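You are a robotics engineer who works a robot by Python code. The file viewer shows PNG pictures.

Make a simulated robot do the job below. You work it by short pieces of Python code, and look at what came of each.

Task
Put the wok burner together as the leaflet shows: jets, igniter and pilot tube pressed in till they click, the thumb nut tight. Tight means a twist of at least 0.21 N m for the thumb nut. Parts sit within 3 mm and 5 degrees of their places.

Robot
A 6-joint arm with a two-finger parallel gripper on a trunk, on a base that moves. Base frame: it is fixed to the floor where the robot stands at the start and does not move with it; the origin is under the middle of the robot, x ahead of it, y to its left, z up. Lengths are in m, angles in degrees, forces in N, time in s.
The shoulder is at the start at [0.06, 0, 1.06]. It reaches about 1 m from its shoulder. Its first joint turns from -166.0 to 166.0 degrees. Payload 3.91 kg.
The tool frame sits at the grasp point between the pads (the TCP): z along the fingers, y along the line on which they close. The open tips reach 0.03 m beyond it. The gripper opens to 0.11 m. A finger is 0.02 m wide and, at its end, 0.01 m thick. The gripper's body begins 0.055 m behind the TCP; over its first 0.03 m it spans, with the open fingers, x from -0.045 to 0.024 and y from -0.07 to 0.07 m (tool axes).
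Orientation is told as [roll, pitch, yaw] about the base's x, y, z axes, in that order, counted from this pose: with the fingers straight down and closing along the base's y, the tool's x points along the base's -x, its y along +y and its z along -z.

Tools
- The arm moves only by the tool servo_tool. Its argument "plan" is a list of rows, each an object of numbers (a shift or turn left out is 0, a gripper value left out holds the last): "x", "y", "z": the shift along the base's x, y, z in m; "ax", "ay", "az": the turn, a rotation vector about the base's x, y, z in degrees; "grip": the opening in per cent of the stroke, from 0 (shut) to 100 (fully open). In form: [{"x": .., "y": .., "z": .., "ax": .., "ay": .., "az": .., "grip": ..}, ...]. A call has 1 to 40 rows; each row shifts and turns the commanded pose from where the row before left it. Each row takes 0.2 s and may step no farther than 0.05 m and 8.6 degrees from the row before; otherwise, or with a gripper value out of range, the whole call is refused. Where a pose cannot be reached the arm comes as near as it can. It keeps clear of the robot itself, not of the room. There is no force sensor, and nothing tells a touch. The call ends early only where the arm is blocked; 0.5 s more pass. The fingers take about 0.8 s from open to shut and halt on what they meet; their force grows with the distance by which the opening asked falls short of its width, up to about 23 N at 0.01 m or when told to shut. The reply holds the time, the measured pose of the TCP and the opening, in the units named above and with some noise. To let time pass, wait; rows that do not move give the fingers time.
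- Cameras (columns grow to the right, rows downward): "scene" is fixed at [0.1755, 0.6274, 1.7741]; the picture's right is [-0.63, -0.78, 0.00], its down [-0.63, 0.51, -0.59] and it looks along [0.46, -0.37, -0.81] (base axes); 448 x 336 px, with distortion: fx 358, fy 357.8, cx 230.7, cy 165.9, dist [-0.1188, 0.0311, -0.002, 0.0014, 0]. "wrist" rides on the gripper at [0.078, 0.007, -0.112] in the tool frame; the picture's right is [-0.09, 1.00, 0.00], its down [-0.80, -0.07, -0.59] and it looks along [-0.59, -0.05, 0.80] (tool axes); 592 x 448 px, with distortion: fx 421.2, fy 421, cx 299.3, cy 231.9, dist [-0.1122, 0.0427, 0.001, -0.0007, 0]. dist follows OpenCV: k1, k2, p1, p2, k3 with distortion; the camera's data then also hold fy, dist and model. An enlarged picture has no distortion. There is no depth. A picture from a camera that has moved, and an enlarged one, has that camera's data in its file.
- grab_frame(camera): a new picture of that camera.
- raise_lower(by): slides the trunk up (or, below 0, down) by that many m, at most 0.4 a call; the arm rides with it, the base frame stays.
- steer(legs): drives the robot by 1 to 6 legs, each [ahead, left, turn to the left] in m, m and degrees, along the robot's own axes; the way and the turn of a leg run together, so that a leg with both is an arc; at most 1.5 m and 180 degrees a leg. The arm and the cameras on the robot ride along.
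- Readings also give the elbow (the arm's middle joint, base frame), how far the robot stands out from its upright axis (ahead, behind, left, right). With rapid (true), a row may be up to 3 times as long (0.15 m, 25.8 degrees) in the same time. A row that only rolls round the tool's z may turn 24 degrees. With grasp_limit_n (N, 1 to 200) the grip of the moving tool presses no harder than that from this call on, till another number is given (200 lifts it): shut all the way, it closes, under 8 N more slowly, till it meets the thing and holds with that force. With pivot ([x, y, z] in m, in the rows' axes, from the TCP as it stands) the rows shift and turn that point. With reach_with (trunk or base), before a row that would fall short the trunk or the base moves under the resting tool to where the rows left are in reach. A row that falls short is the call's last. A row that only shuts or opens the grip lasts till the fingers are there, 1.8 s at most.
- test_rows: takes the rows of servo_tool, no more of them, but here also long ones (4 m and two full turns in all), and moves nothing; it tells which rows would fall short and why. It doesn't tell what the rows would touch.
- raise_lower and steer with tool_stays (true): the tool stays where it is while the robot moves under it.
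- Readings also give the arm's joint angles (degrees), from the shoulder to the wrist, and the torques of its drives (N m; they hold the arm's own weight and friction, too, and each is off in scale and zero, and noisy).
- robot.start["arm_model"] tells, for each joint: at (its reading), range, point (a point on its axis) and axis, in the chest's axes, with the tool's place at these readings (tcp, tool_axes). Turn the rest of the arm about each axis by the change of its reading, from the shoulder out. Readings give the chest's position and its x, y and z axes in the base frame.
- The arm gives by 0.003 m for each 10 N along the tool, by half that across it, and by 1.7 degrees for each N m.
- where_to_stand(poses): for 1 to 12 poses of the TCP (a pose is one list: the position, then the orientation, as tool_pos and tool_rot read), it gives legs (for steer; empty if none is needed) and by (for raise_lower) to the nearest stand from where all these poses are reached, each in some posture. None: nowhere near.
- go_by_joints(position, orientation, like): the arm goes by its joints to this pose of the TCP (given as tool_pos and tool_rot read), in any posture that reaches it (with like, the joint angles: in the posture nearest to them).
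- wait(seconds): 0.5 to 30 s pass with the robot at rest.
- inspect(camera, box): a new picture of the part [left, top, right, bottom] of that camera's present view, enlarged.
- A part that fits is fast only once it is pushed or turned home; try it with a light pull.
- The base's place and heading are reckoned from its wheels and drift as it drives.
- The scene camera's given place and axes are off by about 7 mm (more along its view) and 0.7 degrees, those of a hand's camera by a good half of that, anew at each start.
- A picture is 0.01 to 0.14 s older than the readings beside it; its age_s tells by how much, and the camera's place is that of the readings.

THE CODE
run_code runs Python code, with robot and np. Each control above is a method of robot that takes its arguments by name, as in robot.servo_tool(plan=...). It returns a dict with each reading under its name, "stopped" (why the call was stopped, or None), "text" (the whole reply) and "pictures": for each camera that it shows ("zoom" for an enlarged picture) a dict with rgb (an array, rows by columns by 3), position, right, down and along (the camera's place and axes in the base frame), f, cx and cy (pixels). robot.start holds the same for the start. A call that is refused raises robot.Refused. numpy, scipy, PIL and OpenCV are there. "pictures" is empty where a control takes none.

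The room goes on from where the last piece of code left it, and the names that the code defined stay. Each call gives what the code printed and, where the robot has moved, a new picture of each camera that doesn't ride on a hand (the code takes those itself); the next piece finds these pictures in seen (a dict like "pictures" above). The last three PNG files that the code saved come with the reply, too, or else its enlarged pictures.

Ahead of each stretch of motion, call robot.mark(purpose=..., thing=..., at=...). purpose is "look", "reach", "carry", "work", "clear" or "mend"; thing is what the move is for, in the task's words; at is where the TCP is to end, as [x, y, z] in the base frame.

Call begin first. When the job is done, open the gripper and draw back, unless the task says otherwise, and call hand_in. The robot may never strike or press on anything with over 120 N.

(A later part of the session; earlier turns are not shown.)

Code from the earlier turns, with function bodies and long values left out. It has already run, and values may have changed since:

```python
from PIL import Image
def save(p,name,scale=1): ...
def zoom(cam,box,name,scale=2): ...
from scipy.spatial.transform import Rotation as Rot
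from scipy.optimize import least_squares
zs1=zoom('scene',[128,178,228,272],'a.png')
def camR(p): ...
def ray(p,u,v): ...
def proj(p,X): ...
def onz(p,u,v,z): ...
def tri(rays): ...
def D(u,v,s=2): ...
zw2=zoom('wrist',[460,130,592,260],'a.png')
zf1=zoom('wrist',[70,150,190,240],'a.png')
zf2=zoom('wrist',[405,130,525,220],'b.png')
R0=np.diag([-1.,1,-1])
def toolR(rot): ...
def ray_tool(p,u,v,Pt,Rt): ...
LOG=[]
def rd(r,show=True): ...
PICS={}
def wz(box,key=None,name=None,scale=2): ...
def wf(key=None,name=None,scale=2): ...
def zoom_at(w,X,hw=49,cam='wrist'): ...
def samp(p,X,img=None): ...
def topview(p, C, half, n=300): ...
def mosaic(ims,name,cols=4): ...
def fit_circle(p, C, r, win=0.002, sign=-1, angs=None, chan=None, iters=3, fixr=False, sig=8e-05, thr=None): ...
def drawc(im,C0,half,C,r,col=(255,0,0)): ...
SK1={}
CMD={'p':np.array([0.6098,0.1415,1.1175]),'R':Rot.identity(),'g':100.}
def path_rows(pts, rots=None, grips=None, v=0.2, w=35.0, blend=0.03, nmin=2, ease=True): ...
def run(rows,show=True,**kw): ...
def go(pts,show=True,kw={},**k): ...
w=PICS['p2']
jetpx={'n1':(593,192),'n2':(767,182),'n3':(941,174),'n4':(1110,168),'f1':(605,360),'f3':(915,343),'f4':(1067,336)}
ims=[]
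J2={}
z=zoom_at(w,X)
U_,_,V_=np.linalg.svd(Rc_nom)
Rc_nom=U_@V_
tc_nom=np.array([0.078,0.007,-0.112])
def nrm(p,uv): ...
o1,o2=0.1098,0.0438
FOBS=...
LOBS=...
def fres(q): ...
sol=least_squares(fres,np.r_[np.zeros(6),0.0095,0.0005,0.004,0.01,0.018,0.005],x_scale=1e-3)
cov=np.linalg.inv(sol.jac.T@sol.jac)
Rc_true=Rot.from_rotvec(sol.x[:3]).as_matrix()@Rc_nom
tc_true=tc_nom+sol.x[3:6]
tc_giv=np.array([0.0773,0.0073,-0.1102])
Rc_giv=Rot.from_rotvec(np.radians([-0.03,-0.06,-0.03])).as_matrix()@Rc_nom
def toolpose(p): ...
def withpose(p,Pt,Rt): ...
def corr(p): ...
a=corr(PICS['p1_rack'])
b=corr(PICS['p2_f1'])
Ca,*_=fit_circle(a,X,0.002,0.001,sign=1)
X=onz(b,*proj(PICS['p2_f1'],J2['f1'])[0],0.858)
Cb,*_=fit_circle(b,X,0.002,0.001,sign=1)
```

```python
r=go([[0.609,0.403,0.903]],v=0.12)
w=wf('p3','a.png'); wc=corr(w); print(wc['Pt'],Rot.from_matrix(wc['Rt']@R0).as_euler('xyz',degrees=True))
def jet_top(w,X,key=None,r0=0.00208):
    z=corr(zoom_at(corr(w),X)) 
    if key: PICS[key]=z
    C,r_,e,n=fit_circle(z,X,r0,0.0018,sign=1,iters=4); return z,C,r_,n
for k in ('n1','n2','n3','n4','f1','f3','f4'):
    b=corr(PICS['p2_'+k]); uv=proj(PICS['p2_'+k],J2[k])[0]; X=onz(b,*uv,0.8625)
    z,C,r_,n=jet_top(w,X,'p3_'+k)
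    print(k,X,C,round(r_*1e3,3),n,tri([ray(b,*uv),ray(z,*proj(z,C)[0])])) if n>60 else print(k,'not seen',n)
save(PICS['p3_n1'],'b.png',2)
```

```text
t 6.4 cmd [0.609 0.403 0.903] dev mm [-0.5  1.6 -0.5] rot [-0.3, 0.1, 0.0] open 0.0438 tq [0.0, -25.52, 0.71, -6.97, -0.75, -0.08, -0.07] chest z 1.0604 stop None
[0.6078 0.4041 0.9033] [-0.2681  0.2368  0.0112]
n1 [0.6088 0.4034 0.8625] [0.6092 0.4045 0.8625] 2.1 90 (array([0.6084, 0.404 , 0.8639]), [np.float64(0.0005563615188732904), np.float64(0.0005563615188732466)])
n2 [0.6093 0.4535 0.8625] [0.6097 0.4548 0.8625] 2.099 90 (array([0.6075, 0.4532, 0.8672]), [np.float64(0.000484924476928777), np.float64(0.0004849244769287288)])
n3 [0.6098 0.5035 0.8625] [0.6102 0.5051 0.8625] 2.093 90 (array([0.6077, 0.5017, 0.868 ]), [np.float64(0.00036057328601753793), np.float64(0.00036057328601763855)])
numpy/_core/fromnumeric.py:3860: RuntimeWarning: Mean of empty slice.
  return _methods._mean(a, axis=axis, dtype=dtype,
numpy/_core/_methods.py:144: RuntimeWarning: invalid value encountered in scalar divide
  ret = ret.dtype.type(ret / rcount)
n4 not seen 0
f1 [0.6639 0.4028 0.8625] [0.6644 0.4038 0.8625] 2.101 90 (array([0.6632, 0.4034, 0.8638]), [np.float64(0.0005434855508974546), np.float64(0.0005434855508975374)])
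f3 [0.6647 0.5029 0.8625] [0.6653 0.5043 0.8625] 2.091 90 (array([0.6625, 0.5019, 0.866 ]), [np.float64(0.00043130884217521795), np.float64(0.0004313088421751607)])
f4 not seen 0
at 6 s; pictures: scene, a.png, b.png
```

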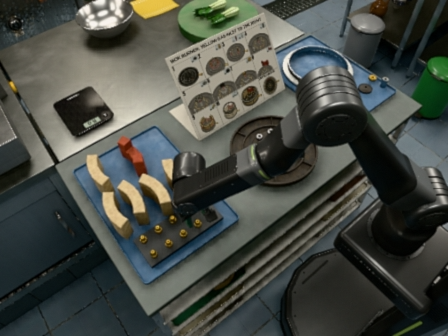

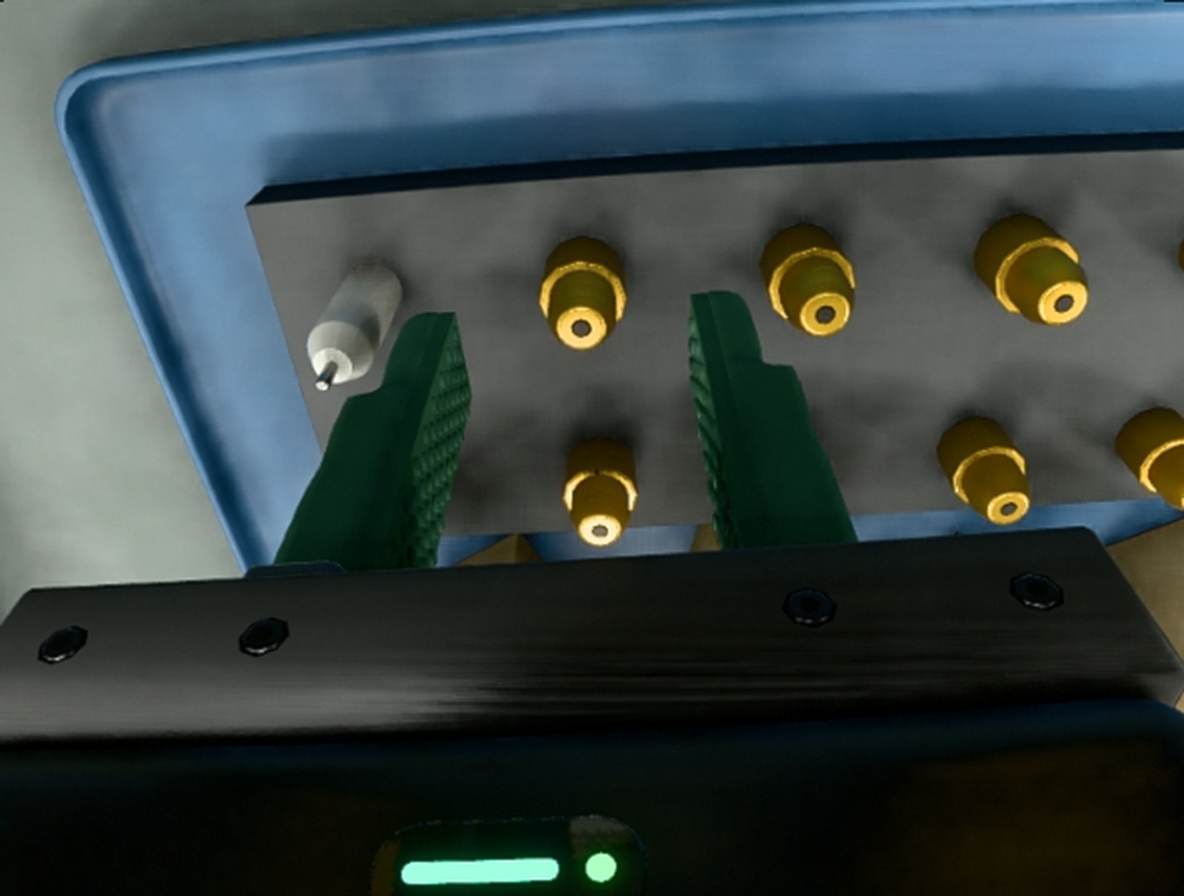

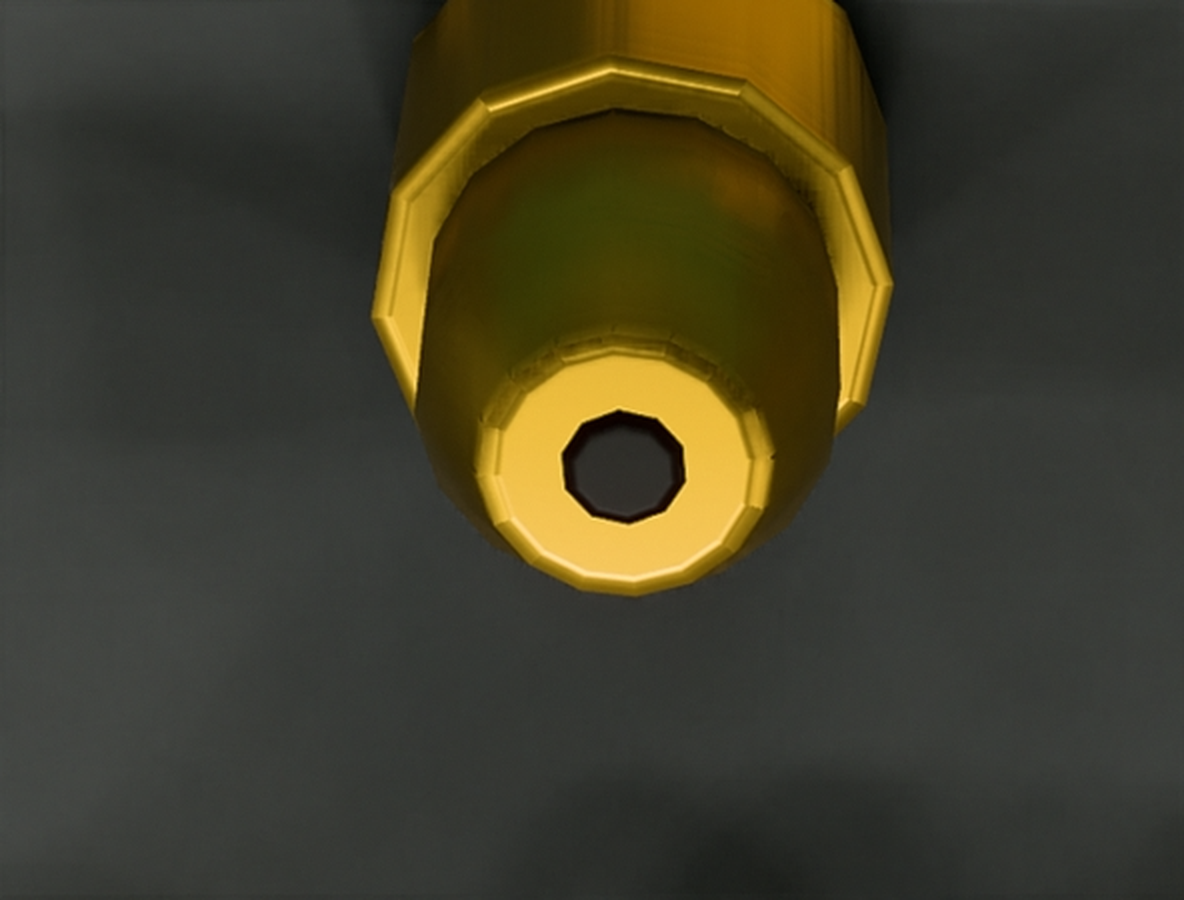

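```python
def ncoord(p,X):
    c=camR(p)@(np.array(X)-p['position']); return c[:2]/c[2]
def pnp(obs,Pt0,Rt0,srot=0.5,spos=0.004,sig=0.0004):
    # obs: list of (world point, normalised image coords)
    def f(q):
        Rt=Rot.from_rotvec(q[3:]).as_matrix()@Rt0; o=Pt0+q[:3]+Rt@tc_true; R=Rc_true@Rt.T; out=[]
        for X,n in obs:
            c=R@(X-o); out+=list((c[:2]/c[2]-n)/sig)
        return np.r_[out,q[:3]/spos,q[3:]/np.radians(srot)]
    s=least_squares(f,np.zeros(6),x_scale=1e-3,loss='soft_l1')
    return Pt0+s.x[:3],Rot.from_rotvec(s.x[3:]).as_matrix()@Rt0,s.fun[:-6]*sig
def rpy(Rt): return Rot.from_matrix(Rt@R0).as_euler('xyz',degrees=True)
def rackmodel(o=np.array([0.6088,0.4040,0.863]),yaw=-0.6):
    R=Rot.from_euler('z',yaw,degrees=True); M={}
    for i in range(4):
        M['n%d'%(i+1)]=o+R.apply([0,0.05*i,0]); M['f%d'%(i+1)]=o+R.apply([0.055,0.05*i,0])
    M['ign']=o+R.apply([0,-0.05,0]); M['pil']=o+R.apply([0.055,-0.05,0]); return M
RK=rackmodel()
OB={}
for pk,keys in (('p2',['n1','n2','n3','n4','f1','f3','f4']),('p3',['n1','n2','n3','f1','f3'])):
    obs=[]
    for k in keys:
        z=PICS[pk+'_'+k]; z=z if 'Pt' in z else corr(z)
        C,r_,e,n=fit_circle(z,RK[k],0.0021,0.0018,sign=1,iters=4); obs.append((RK[k],ncoord(z,C)))
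    Pt,Rt,res=pnp(obs,z['Pt'],z['Rt'],srot=1.); OB[pk]=obs
    print(pk,'given',z['Pt'],rpy(z['Rt']),'pnp',Pt,rpy(Rt),res*1e3)
P3,R3=Pt,Rt
z=withpose(PICS['p3_n1'],P3,R3)
def on_axis(p,uv,X):  # closest approach to the vertical through X
    o,d=ray(p,*uv); t=((X[:2]-o[:2])@d[:2])/(d[:2]@d[:2]); return o+t*d
a=ray(z,*D(372,318)); b=ray(z,*D(893,284))
m=on_axis(z,D(632.5,301),RK['n1']); print('shoulder centre',m, 'dia',np.linalg.norm(onz(z,*D(372,318),m[2])-onz(z,*D(893,284),m[2])))
w3=withpose(PICS['p3'],P3,R3)
zb=wz([243,105,341,179],'p3_b','a.png'); zb=withpose(zb,P3,R3)
```

```text
p2 given [0.6089 0.4018 0.9854] [-0.3617  0.1222  0.0073] pnp [0.6087 0.4019 0.9852] [-0.1254 -0.0831  0.0326] [ 0.0333  0.0583 -0.073  -0.0308  0.099  -0.0209 -0.0375 -0.0439  0.0109 -0.06   -0.0376  0.0884  0.0044  0.0152]
p3 given [0.6078 0.4041 0.9033] [-0.2681  0.2368  0.0112] pnp [0.6078 0.4035 0.9026] [-0.1161 -0.075   0.0616] [-0.0084  0.0474  0.0161 -0.0615 -0.0157 -0.0005  0.0089 -0.0253 -0.0005  0.0416]
shoulder centre [0.6088 0.4041 0.85  ] dia 0.018958131936297144
at 6 s; pictures: a.png
```

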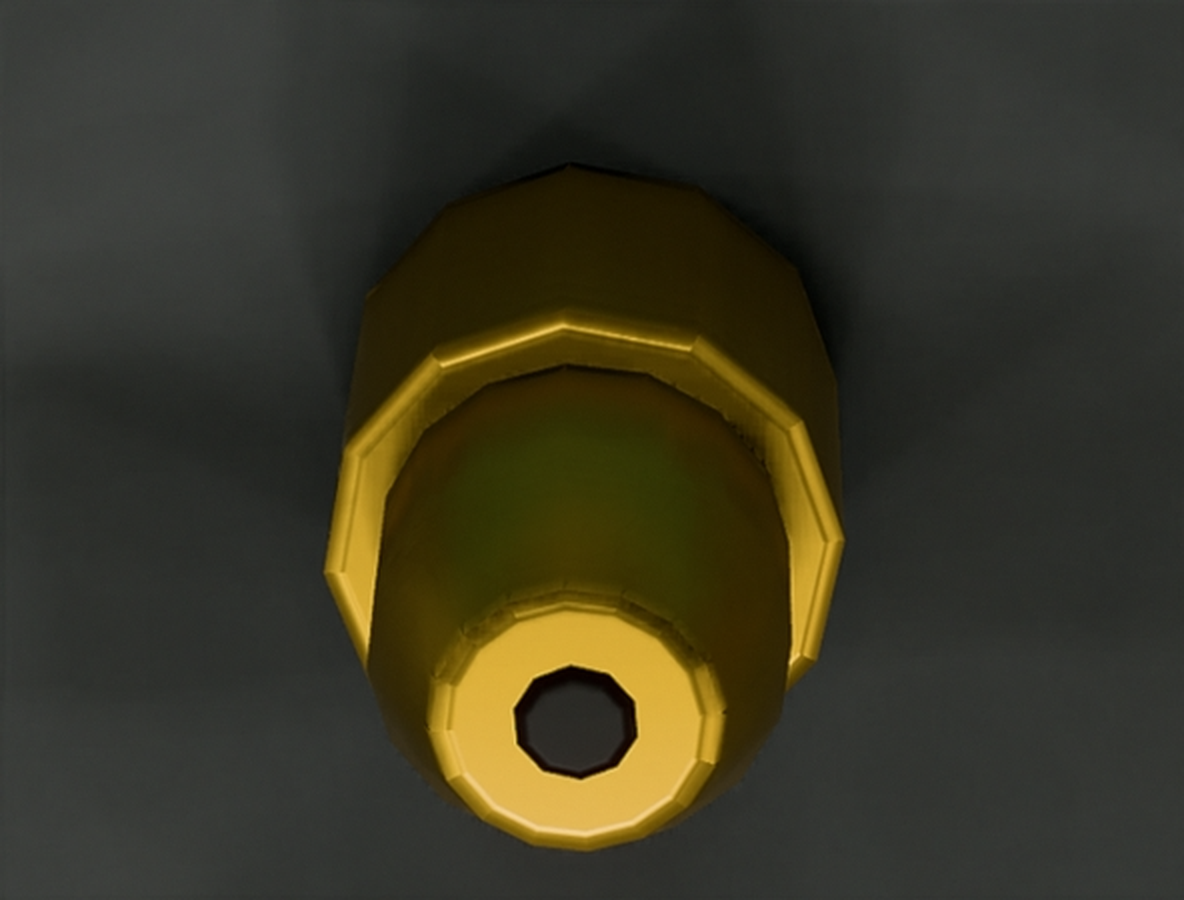

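```python
o,d=ray(zb,*D(572,164)); t=(0.6088-0.0095-o[0])/d[0]; print('bottom',o+t*d)
zbot=(o+t*d)[2]
tgt=CMD['p']+np.r_[RK['n1'][:2]-P3[:2],zbot+0.033-P3[2]]
print(tgt)
if 0.86<tgt[2]<0.875:
    robot.mark(purpose='reach',thing='jet',at=[float(x) for x in tgt])
    rows=path_rows([tgt],v=0.08,grips=[(0,32)])+[{'grip':0}]
    r=run(rows)
    w=wf('p4','a.png')
    PICS['p4_j']=wz([243,165,341,239],name='b.png')
```

```text
bottom [0.5993 0.4042 0.8363]
[0.61   0.4035 0.8697]
t 8.4 cmd [0.61   0.4035 0.8697] dev mm [-1.1  1.2 -0.8] rot [-0.2, 0.0, 0.0] open 0.0177 tq [0.78, -25.85, 0.76, -6.67, -0.77, -0.05, -0.09] chest z 1.0604 stop None
at 8 s; pictures: scene, a.png, b.png
```

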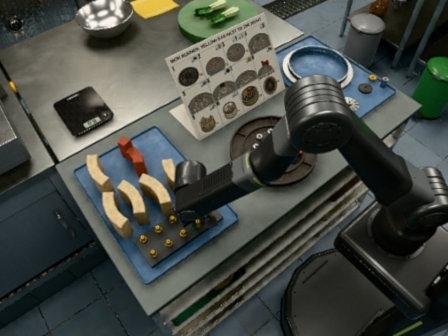

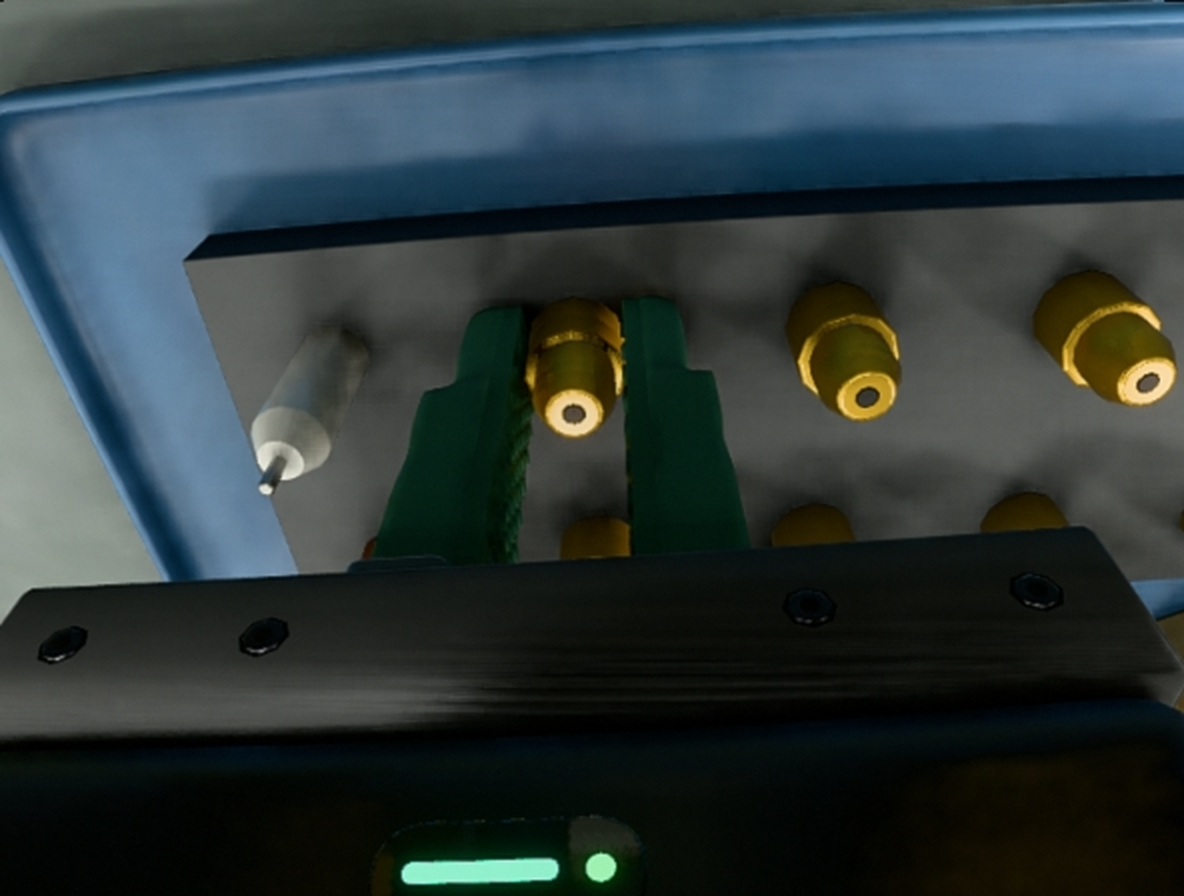

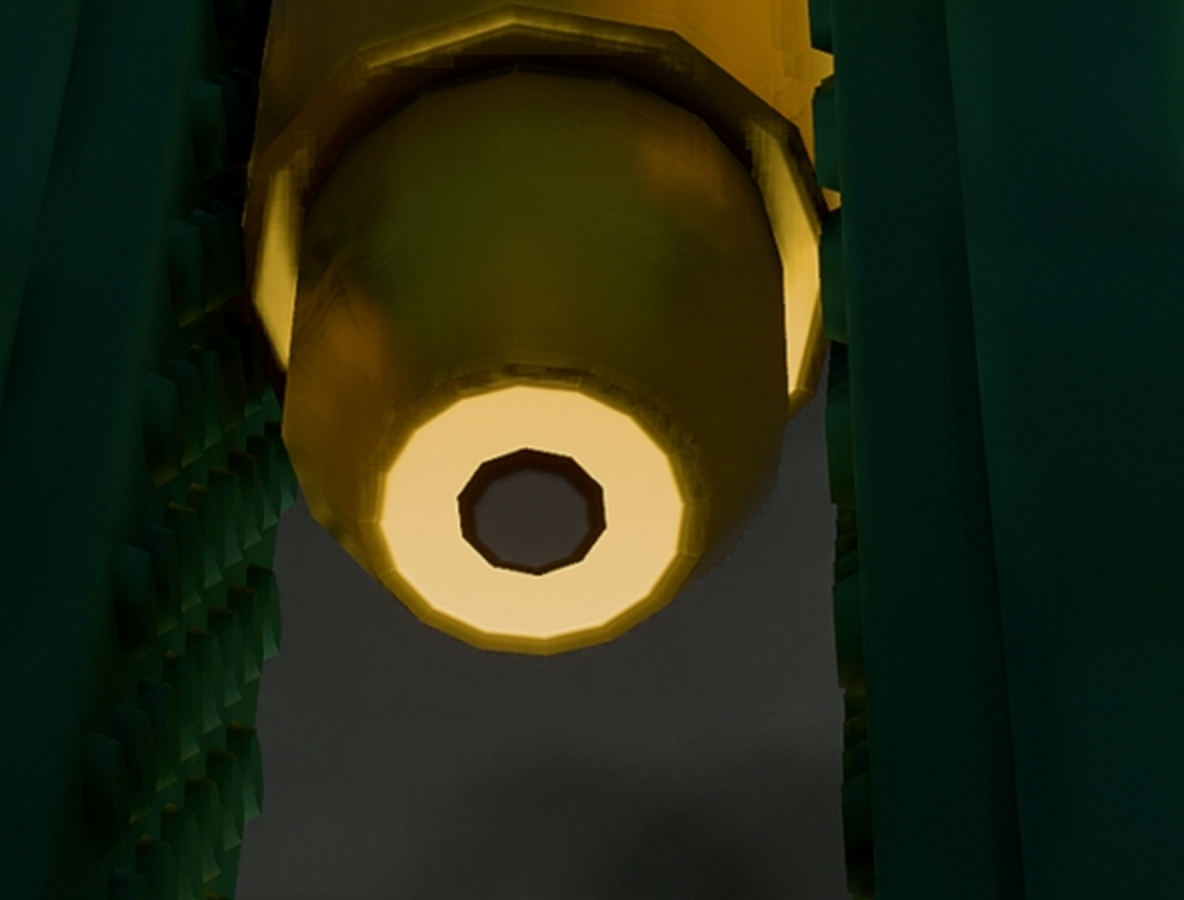

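```python
def rack_pose(w,keys,tag=None,srot=0.15):
    wc=corr(w); obs=[]
    for k in keys:
        uv=proj(wc,RK[k])[0]
        if not(15<uv[0]<577 and 15<uv[1]<275-uv[0]*0.02): continue
        z=corr(zoom_at(wc,RK[k]))
        C,r_,e,n=fit_circle(z,RK[k],0.0021,0.0018,sign=1,iters=4)
        if n>70 and abs(r_-0.0021)<0.0002: obs.append((RK[k],ncoord(z,C)))
    Rt0=CMD['R'].as_matrix()@RBIAS@R0
    Pt,Rt,res=pnp(obs,wc['Pt'],Rt0,srot=srot,spos=0.001)
    print('rack pnp n',len(obs),'dev mm',np.round((Pt-CMD['p'])*1e3,2),'rpy',rpy(Rt),'res',np.abs(res).max()*1e3 if len(obs) else None)
    return Pt,Rt
RBIAS=Rot.from_euler('xyz',[-0.12,-0.08,0.05],degrees=True).as_matrix()
P4,R4=rack_pose(PICS['p4'],['n1','n2','n3'])
z=withpose(PICS['p4_j'],P4,R4); C,r_,e,n=fit_circle(z,RK['n1'],0.0021,0.0015,sign=1); JT=R4.T@(C-P4); print('jet top in tool',JT*1e3,r_,n)
# burner model from p1
obs={k:ncoord(PICS['p1_'+k],SK1[k]) for k in SK1}
c1=corr(PICS['p1']); c1=withpose(c1,c1['Pt'],RBIAS@R0)
def burner(q):
    M={}
    for i,k in enumerate('ghabcdef'):
        a=np.radians(q[3]+45*i); M[k]=np.array([q[0]+0.06*np.cos(a),q[1]+0.06*np.sin(a),q[2]])
    return M
s=least_squares(lambda q:np.concatenate([ncoord(c1,X)-obs[k] for k,X in burner(q).items()]),[0.68,0.035,0.859,12],x_scale=[1e-3,1e-3,1e-3,1])
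print(s.x,s.fun*1e3); BQ=s.x.copy(); BM=burner(BQ)
for k in ('ign','pil'):
    d=camR(c1).T@np.r_[obs[k],1]; X=c1['position']+d*(BQ[2]-c1['position'][2])/d[2]; BM[k]=X; print(k,X,np.linalg.norm(X[:2]-BQ[:2]),np.degrees(np.arctan2(X[1]-BQ[1],X[0]-BQ[0]))-BQ[3])
print(BM)
```

```text
rack pnp n 3 dev mm [-1.02  0.27 -1.04] rpy [ 0.0159 -0.0829  0.0355] res 1.4546999854865295
jet top in tool [0.1298 0.1479 5.6839] 0.0020917233131213806 90
[ 0.679   0.0387  0.86   12.4462] [-0.0558  0.2025 -0.1043  0.1747 -0.1448  0.0774 -0.1147 -0.1251 -0.0948 -0.1807  0.1729 -0.1805  0.235   0.0319  0.1291  0.0622]
ign [0.6285 0.1109 0.86  ] 0.0881647171919564 112.50749201743032
pil [ 0.6069 -0.0118  0.86  ] 0.08801778701983791 -157.457534557528
{'g': array([0.7376, 0.0516, 0.86  ]), 'h': array([0.7113, 0.0893, 0.86  ]), 'a': array([0.6661, 0.0973, 0.86  ]), 'b': array([0.6284, 0.071 , 0.86  ]), 'c': array([0.6204, 0.0258, 0.86  ]), 'd': array([ 0.6467, -0.0119,  0.86  ]), 'e': array([ 0.6919, -0.0199,  0.86  ]), 'f': array([0.7296, 0.0064, 0.86  ]), 'ign': array([0.6285, 0.1109, 0.86  ]), 'pil': array([ 0.6069, -0.0118,  0.86  ])}
at 8 s; pictures: 076_zoom.png, 077_zoom.png, 078_zoom.png
```

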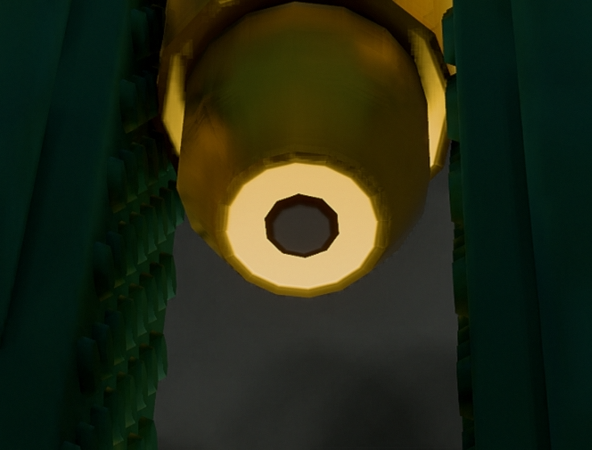

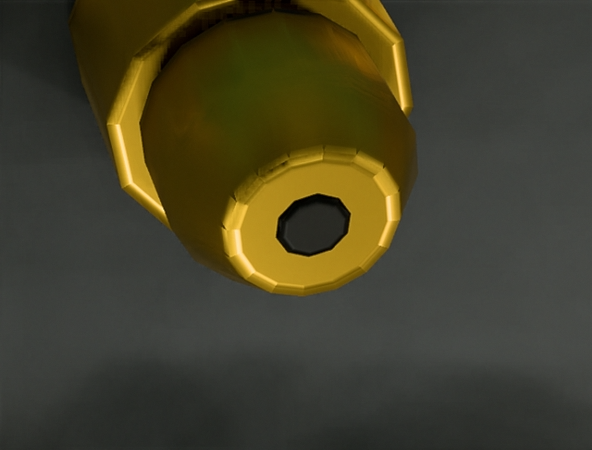

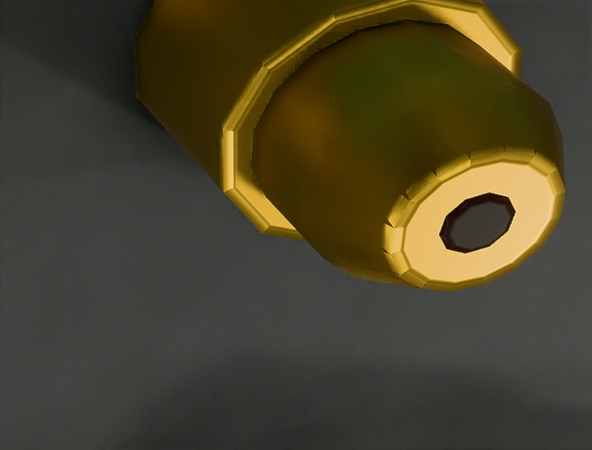

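```python
T=BM['a']; p=CMD['p']
robot.mark(purpose='carry',thing='jet',at=[float(T[0]),float(T[1]),0.893])
hov=np.array([T[0]+0.001,T[1],0.918])
rows=path_rows([p+[0,0,0.02]],v=0.1,ease=False,nmin=2)
rows=path_rows([[p[0],p[1],0.965],[hov[0],hov[1],0.965],hov],v=0.2,blend=[0.05,0.035])
r=run(rows)
w=wf('p5','a.png')
PICS['p5_j']=wz([215,110,365,225],name='b.png')
```

```text
t 11.8 cmd [0.6671 0.0973 0.918 ] dev mm [-1.4  1.2  0.9] rot [-0.2, 0.1, 0.0] open 0.0001 tq [0.73, -20.2, 0.74, -5.99, -0.71, -0.02, -0.08] chest z 1.0603 stop None
at 12 s; pictures: scene, a.png, b.png
```

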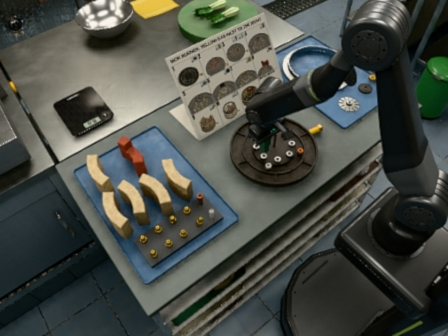

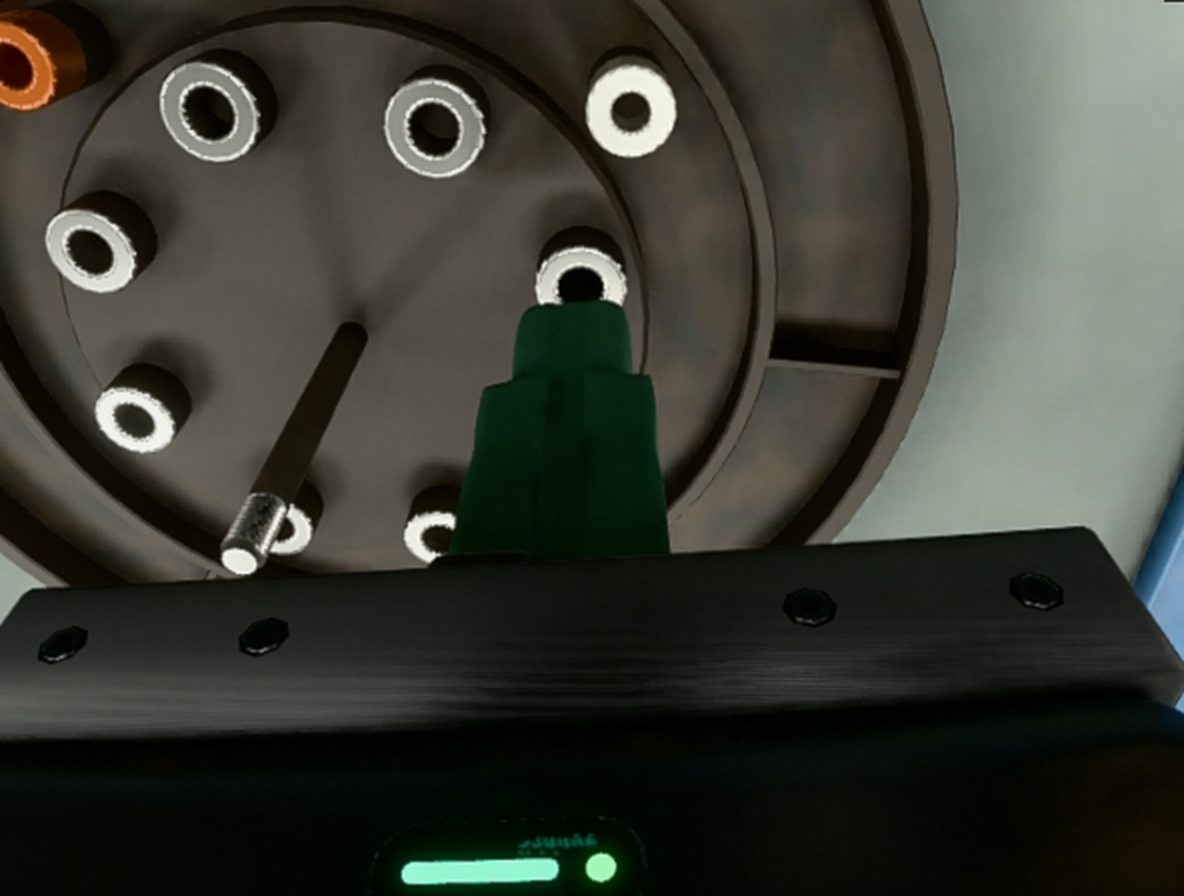

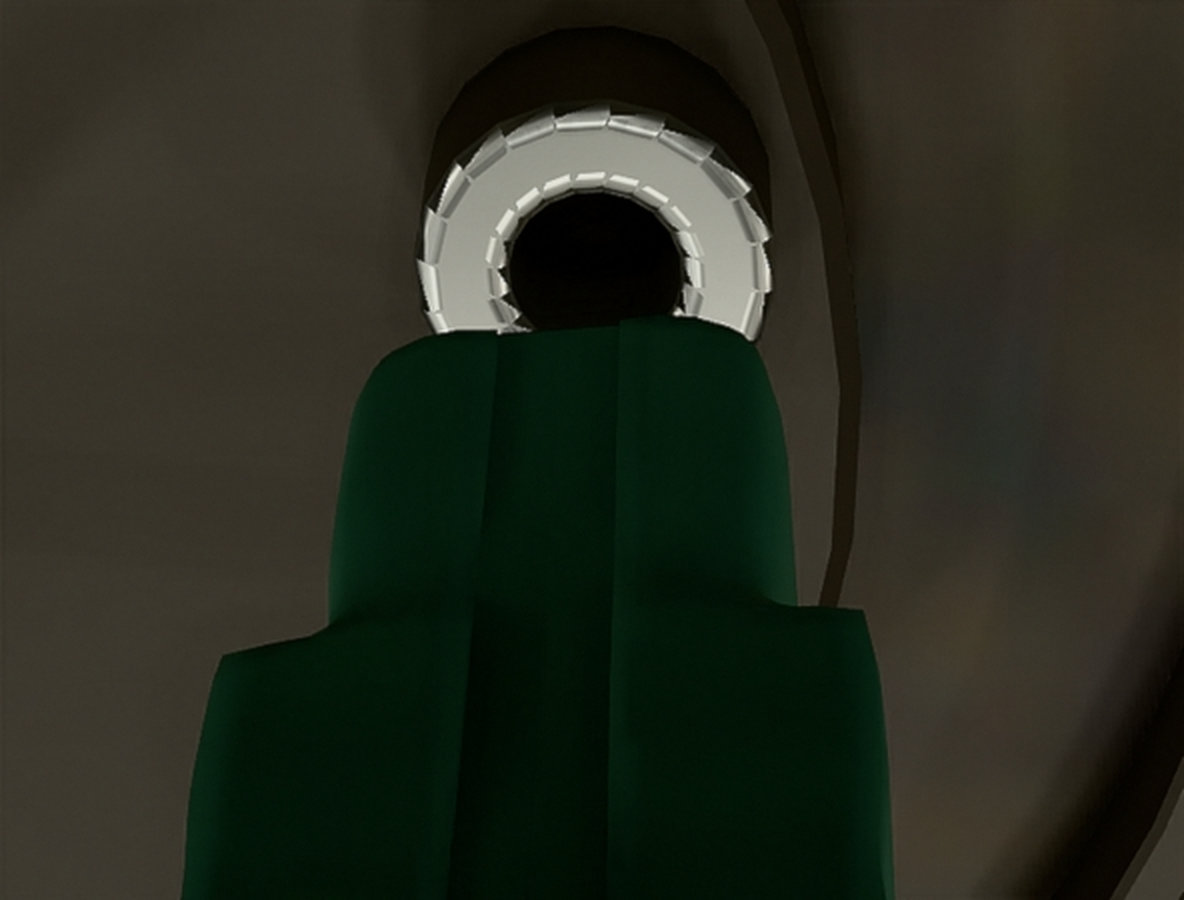

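```python
zs6=zoom('scene',[128,178,228,272],'a.png')
z=zoom('scene',[165,185,225,230],'b.png')
d=np.abs(zs6['rgb'].astype(float)-zs1['rgb'].astype(float)).max(2); Image.fromarray((d*3).clip(0,255).astype(np.uint8)).resize((896,666)).save('c.png')
for x in rows: print({k:round(v,4) for k,v in x.items()})
```

```text
{'x': 0.0, 'y': 0.0, 'z': 0.0096}
{'x': 0.0, 'y': 0.0, 'z': 0.0288}
{'x': 0.0013, 'y': -0.0068, 'z': 0.0372}
{'x': 0.0058, 'y': -0.0312, 'z': 0.019}
{'x': 0.007, 'y': -0.0377, 'z': 0.0008}
{'x': 0.007, 'y': -0.0377, 'z': 0.0}
{'x': 0.007, 'y': -0.0377, 'z': 0.0}
{'x': 0.007, 'y': -0.0377, 'z': 0.0}
{'x': 0.007, 'y': -0.0377, 'z': 0.0}
{'x': 0.007, 'y': -0.0377, 'z': 0.0}
{'x': 0.0065, 'y': -0.0349, 'z': -0.0103}
{'x': 0.0013, 'y': -0.0072, 'z': -0.0271}
{'x': 0.0, 'y': 0.0, 'z': -0.0096}
at 12 s; pictures: a.png, b.png, c.png
```

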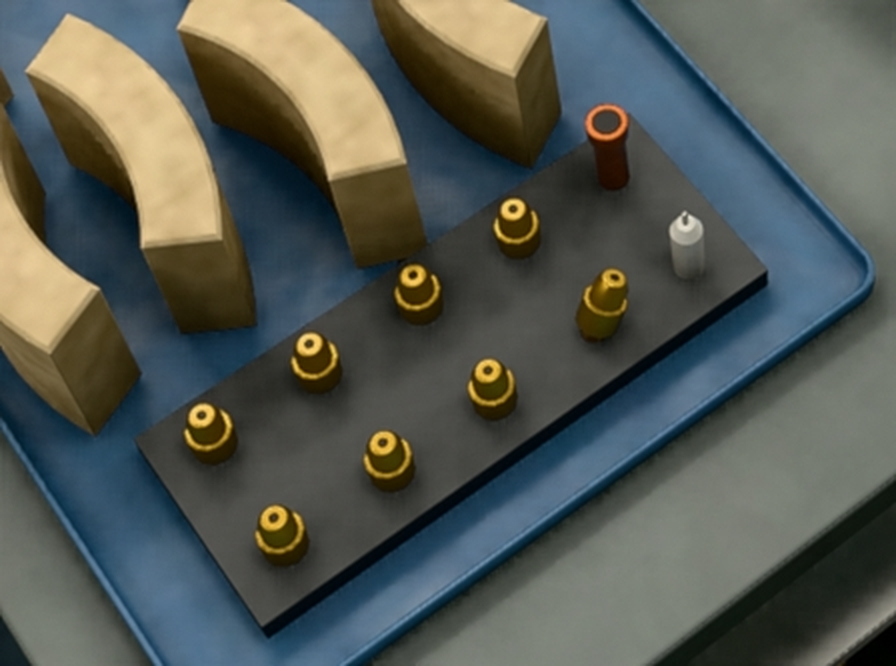

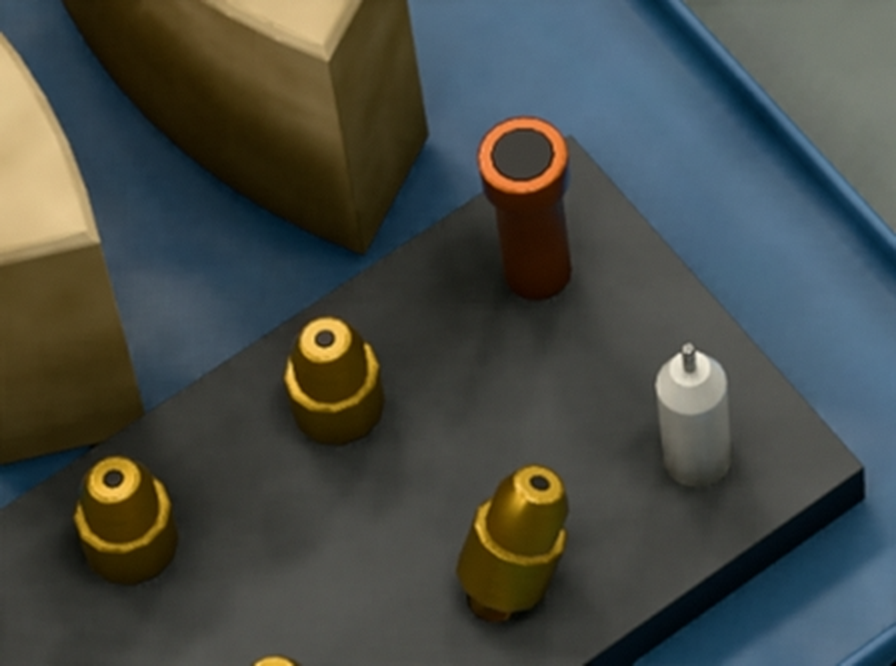

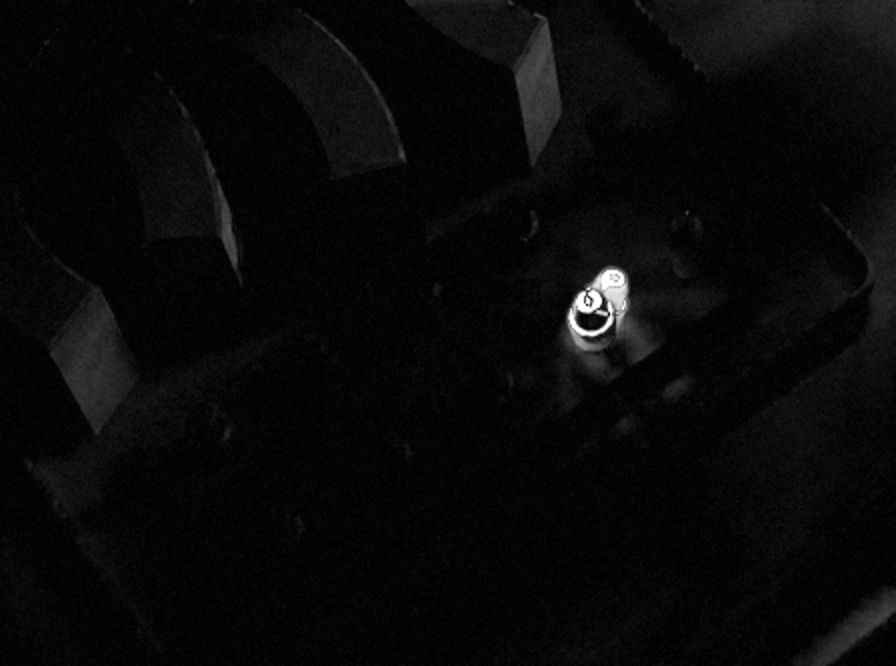

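```python
def tiny(): Image.fromarray(np.zeros((8,8,3),np.uint8)).save('t.png')
SR={k:0.00996 for k in 'abcdefgh'}; SR.update(ign=0.009,pil=0.0085)
FILLED={}
def visible(uv,m=18): return m<uv[0]<592-m and m<uv[1]<290-uv[0]*0.055-m
def burner_pose(w,keys=None,srot=0.2,verbose=True,extra=[]):
    wc=corr(w); obs=list(extra); used=[]
    for k in (keys or BM):
        X=BM[k]+[0,0,JH] if (k in FILLED and len(k)==1) else BM[k]
        if k in FILLED and len(k)>1: continue
        if k in FILLED and FILLED[k] is not None: X=FILLED[k]
        uv=proj(wc,X)[0]
        if not visible(uv,10 if k in FILLED else 20): continue
        if k not in FILLED and 215<uv[0]<365 and uv[1]>128: continue
        z=corr(zoom_at(wc,X))
        try:
            if k in FILLED:
                C,r_,e,n=fit_circle(z,X,0.0021,0.0018,sign=1,iters=4); ok=n>70 and abs(r_-0.0021)<0.0002
            else:
                C,r_,e,n=fit_circle(z,X,SR[k],0.002,iters=4); ok=n>62 and abs(r_-SR[k])<0.0003
        except Exception as ex: ok=False
        if ok: obs.append((X,ncoord(z,C))); used.append(k)
    Rt0=CMD['R'].as_matrix()@RBIAS@R0
    Pt,Rt,res=pnp(obs,wc['Pt'],Rt0,srot=srot,spos=0.002)
    if verbose: print('burner pnp',used,'dev mm',np.round((Pt-CMD['p'])*1e3,2),'rpy',rpy(Rt),'res',np.round(res*1e3,2))
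    return Pt,Rt
JH=0.0267
P5,R5=burner_pose(PICS['p5'],srot=1.)
w5=withpose(PICS['p5'],P5,R5)
PICS['p5_stud']=zz=withpose(wz([85,220,183,294],name='a.png'),P5,R5)
print(on_axis(w5,D(239,561),BQ[:3]), 'thread start',on_axis(w5,D(266,505),BQ[:3]),'foot',on_axis(w5,D(351,337),BQ[:3]))
print(tri([ray(w5,*D(239,561)),ray(c1,*D(347,331))]))
for n,uv in {'rib in':(768,363),'rib out':(896,373)}.items(): print(n,tri([ray(w5,*D(*uv)),ray(c1,*D(*{'rib in':(606,266),'rib out':(678,271)}[n]))]))
```

```text
burner pnp ['b', 'c', 'd', 'e', 'ign'] dev mm [-2.08 -0.21  1.15] rpy [ 0.204  -0.2059  0.1081] res [-0.1  -0.07  0.08 -0.01 -0.01  0.07 -0.01 -0.03  0.05  0.04]
[0.6788 0.0384 0.9305] thread start [0.6788 0.0384 0.9154] foot [0.6789 0.0386 0.8492]
(array([0.6781, 0.0391, 0.9314]), [np.float64(0.00012212602422586436), np.float64(0.0001221260242257763)])
rib in (array([0.6951, 0.1425, 0.8481]), [np.float64(0.0004669043661087533), np.float64(0.0004669043661085089)])
rib out (array([0.7023, 0.1774, 0.8444]), [np.float64(0.0008237510339972961), np.float64(0.0008237510339973299)])
at 12 s; pictures: a.png
```

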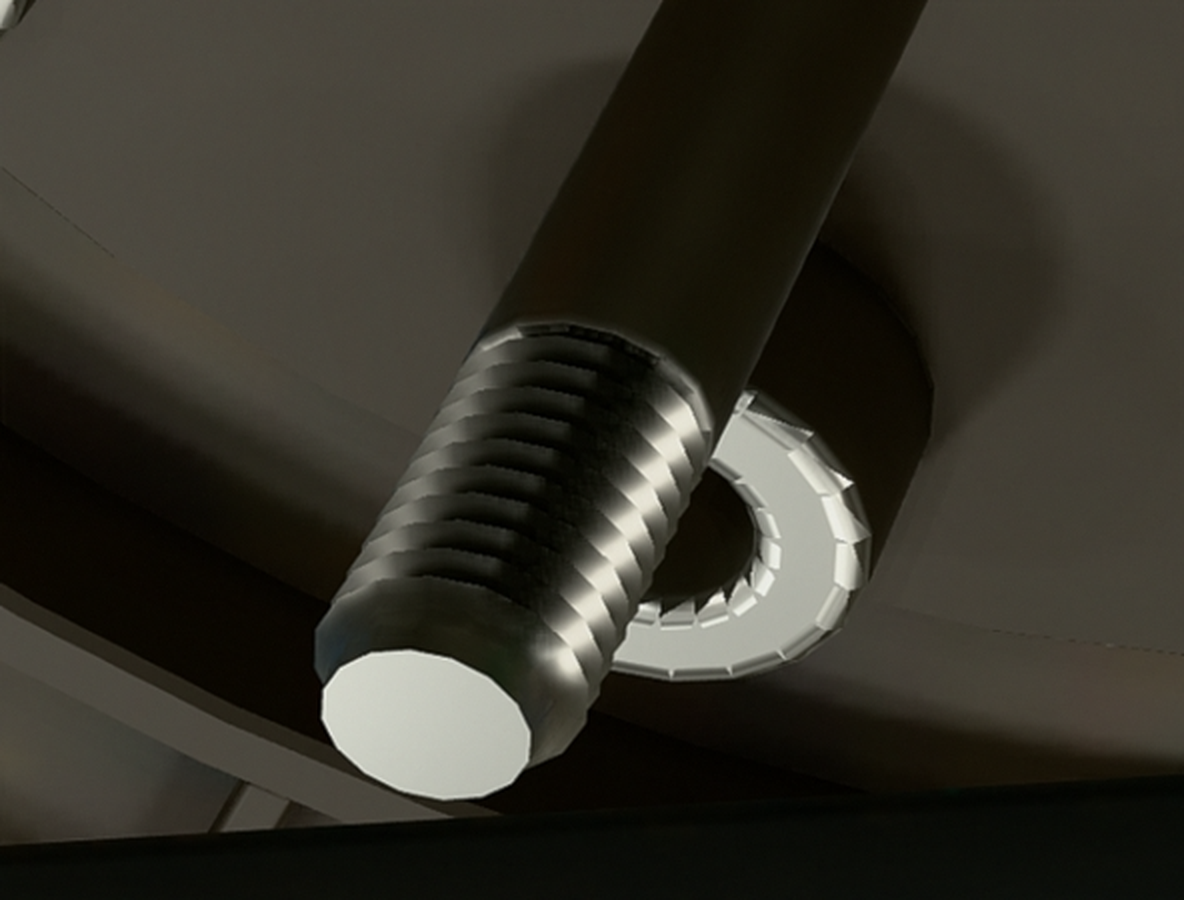

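```python
p=CMD['p']
robot.mark(purpose='mend',thing='jet',at=[0.61,0.399,0.87])
r=go([[p[0],p[1],0.955],[0.61,0.399,0.955],[0.61,0.399,0.91]],v=0.2,blend=[0.03,0.035],grips=[(0.2,40)])
w=wf('p6','a.png')
P6,R6=rack_pose(w,['n2','n3','f1','f2','f3'],srot=0.5)
PICS['p6_j']=withpose(wz([225,95,355,193],name='b.png'),P6,R6)
```

```text
t 14.7 cmd [0.61  0.399 0.91 ] dev mm [-3.4  1.8  0.2] rot [-0.2, 0.1, -0.1] open 0.0443 tq [0.95, -23.84, 0.64, -7.06, -0.71, -0.08, -0.17] chest z 1.0592 stop None
rack pnp n 3 dev mm [-3.56  0.49 -0.24] rpy [-0.0046 -0.1157 -0.0532] res 0.09206229996910897
at 15 s; pictures: scene, a.png, b.png
```

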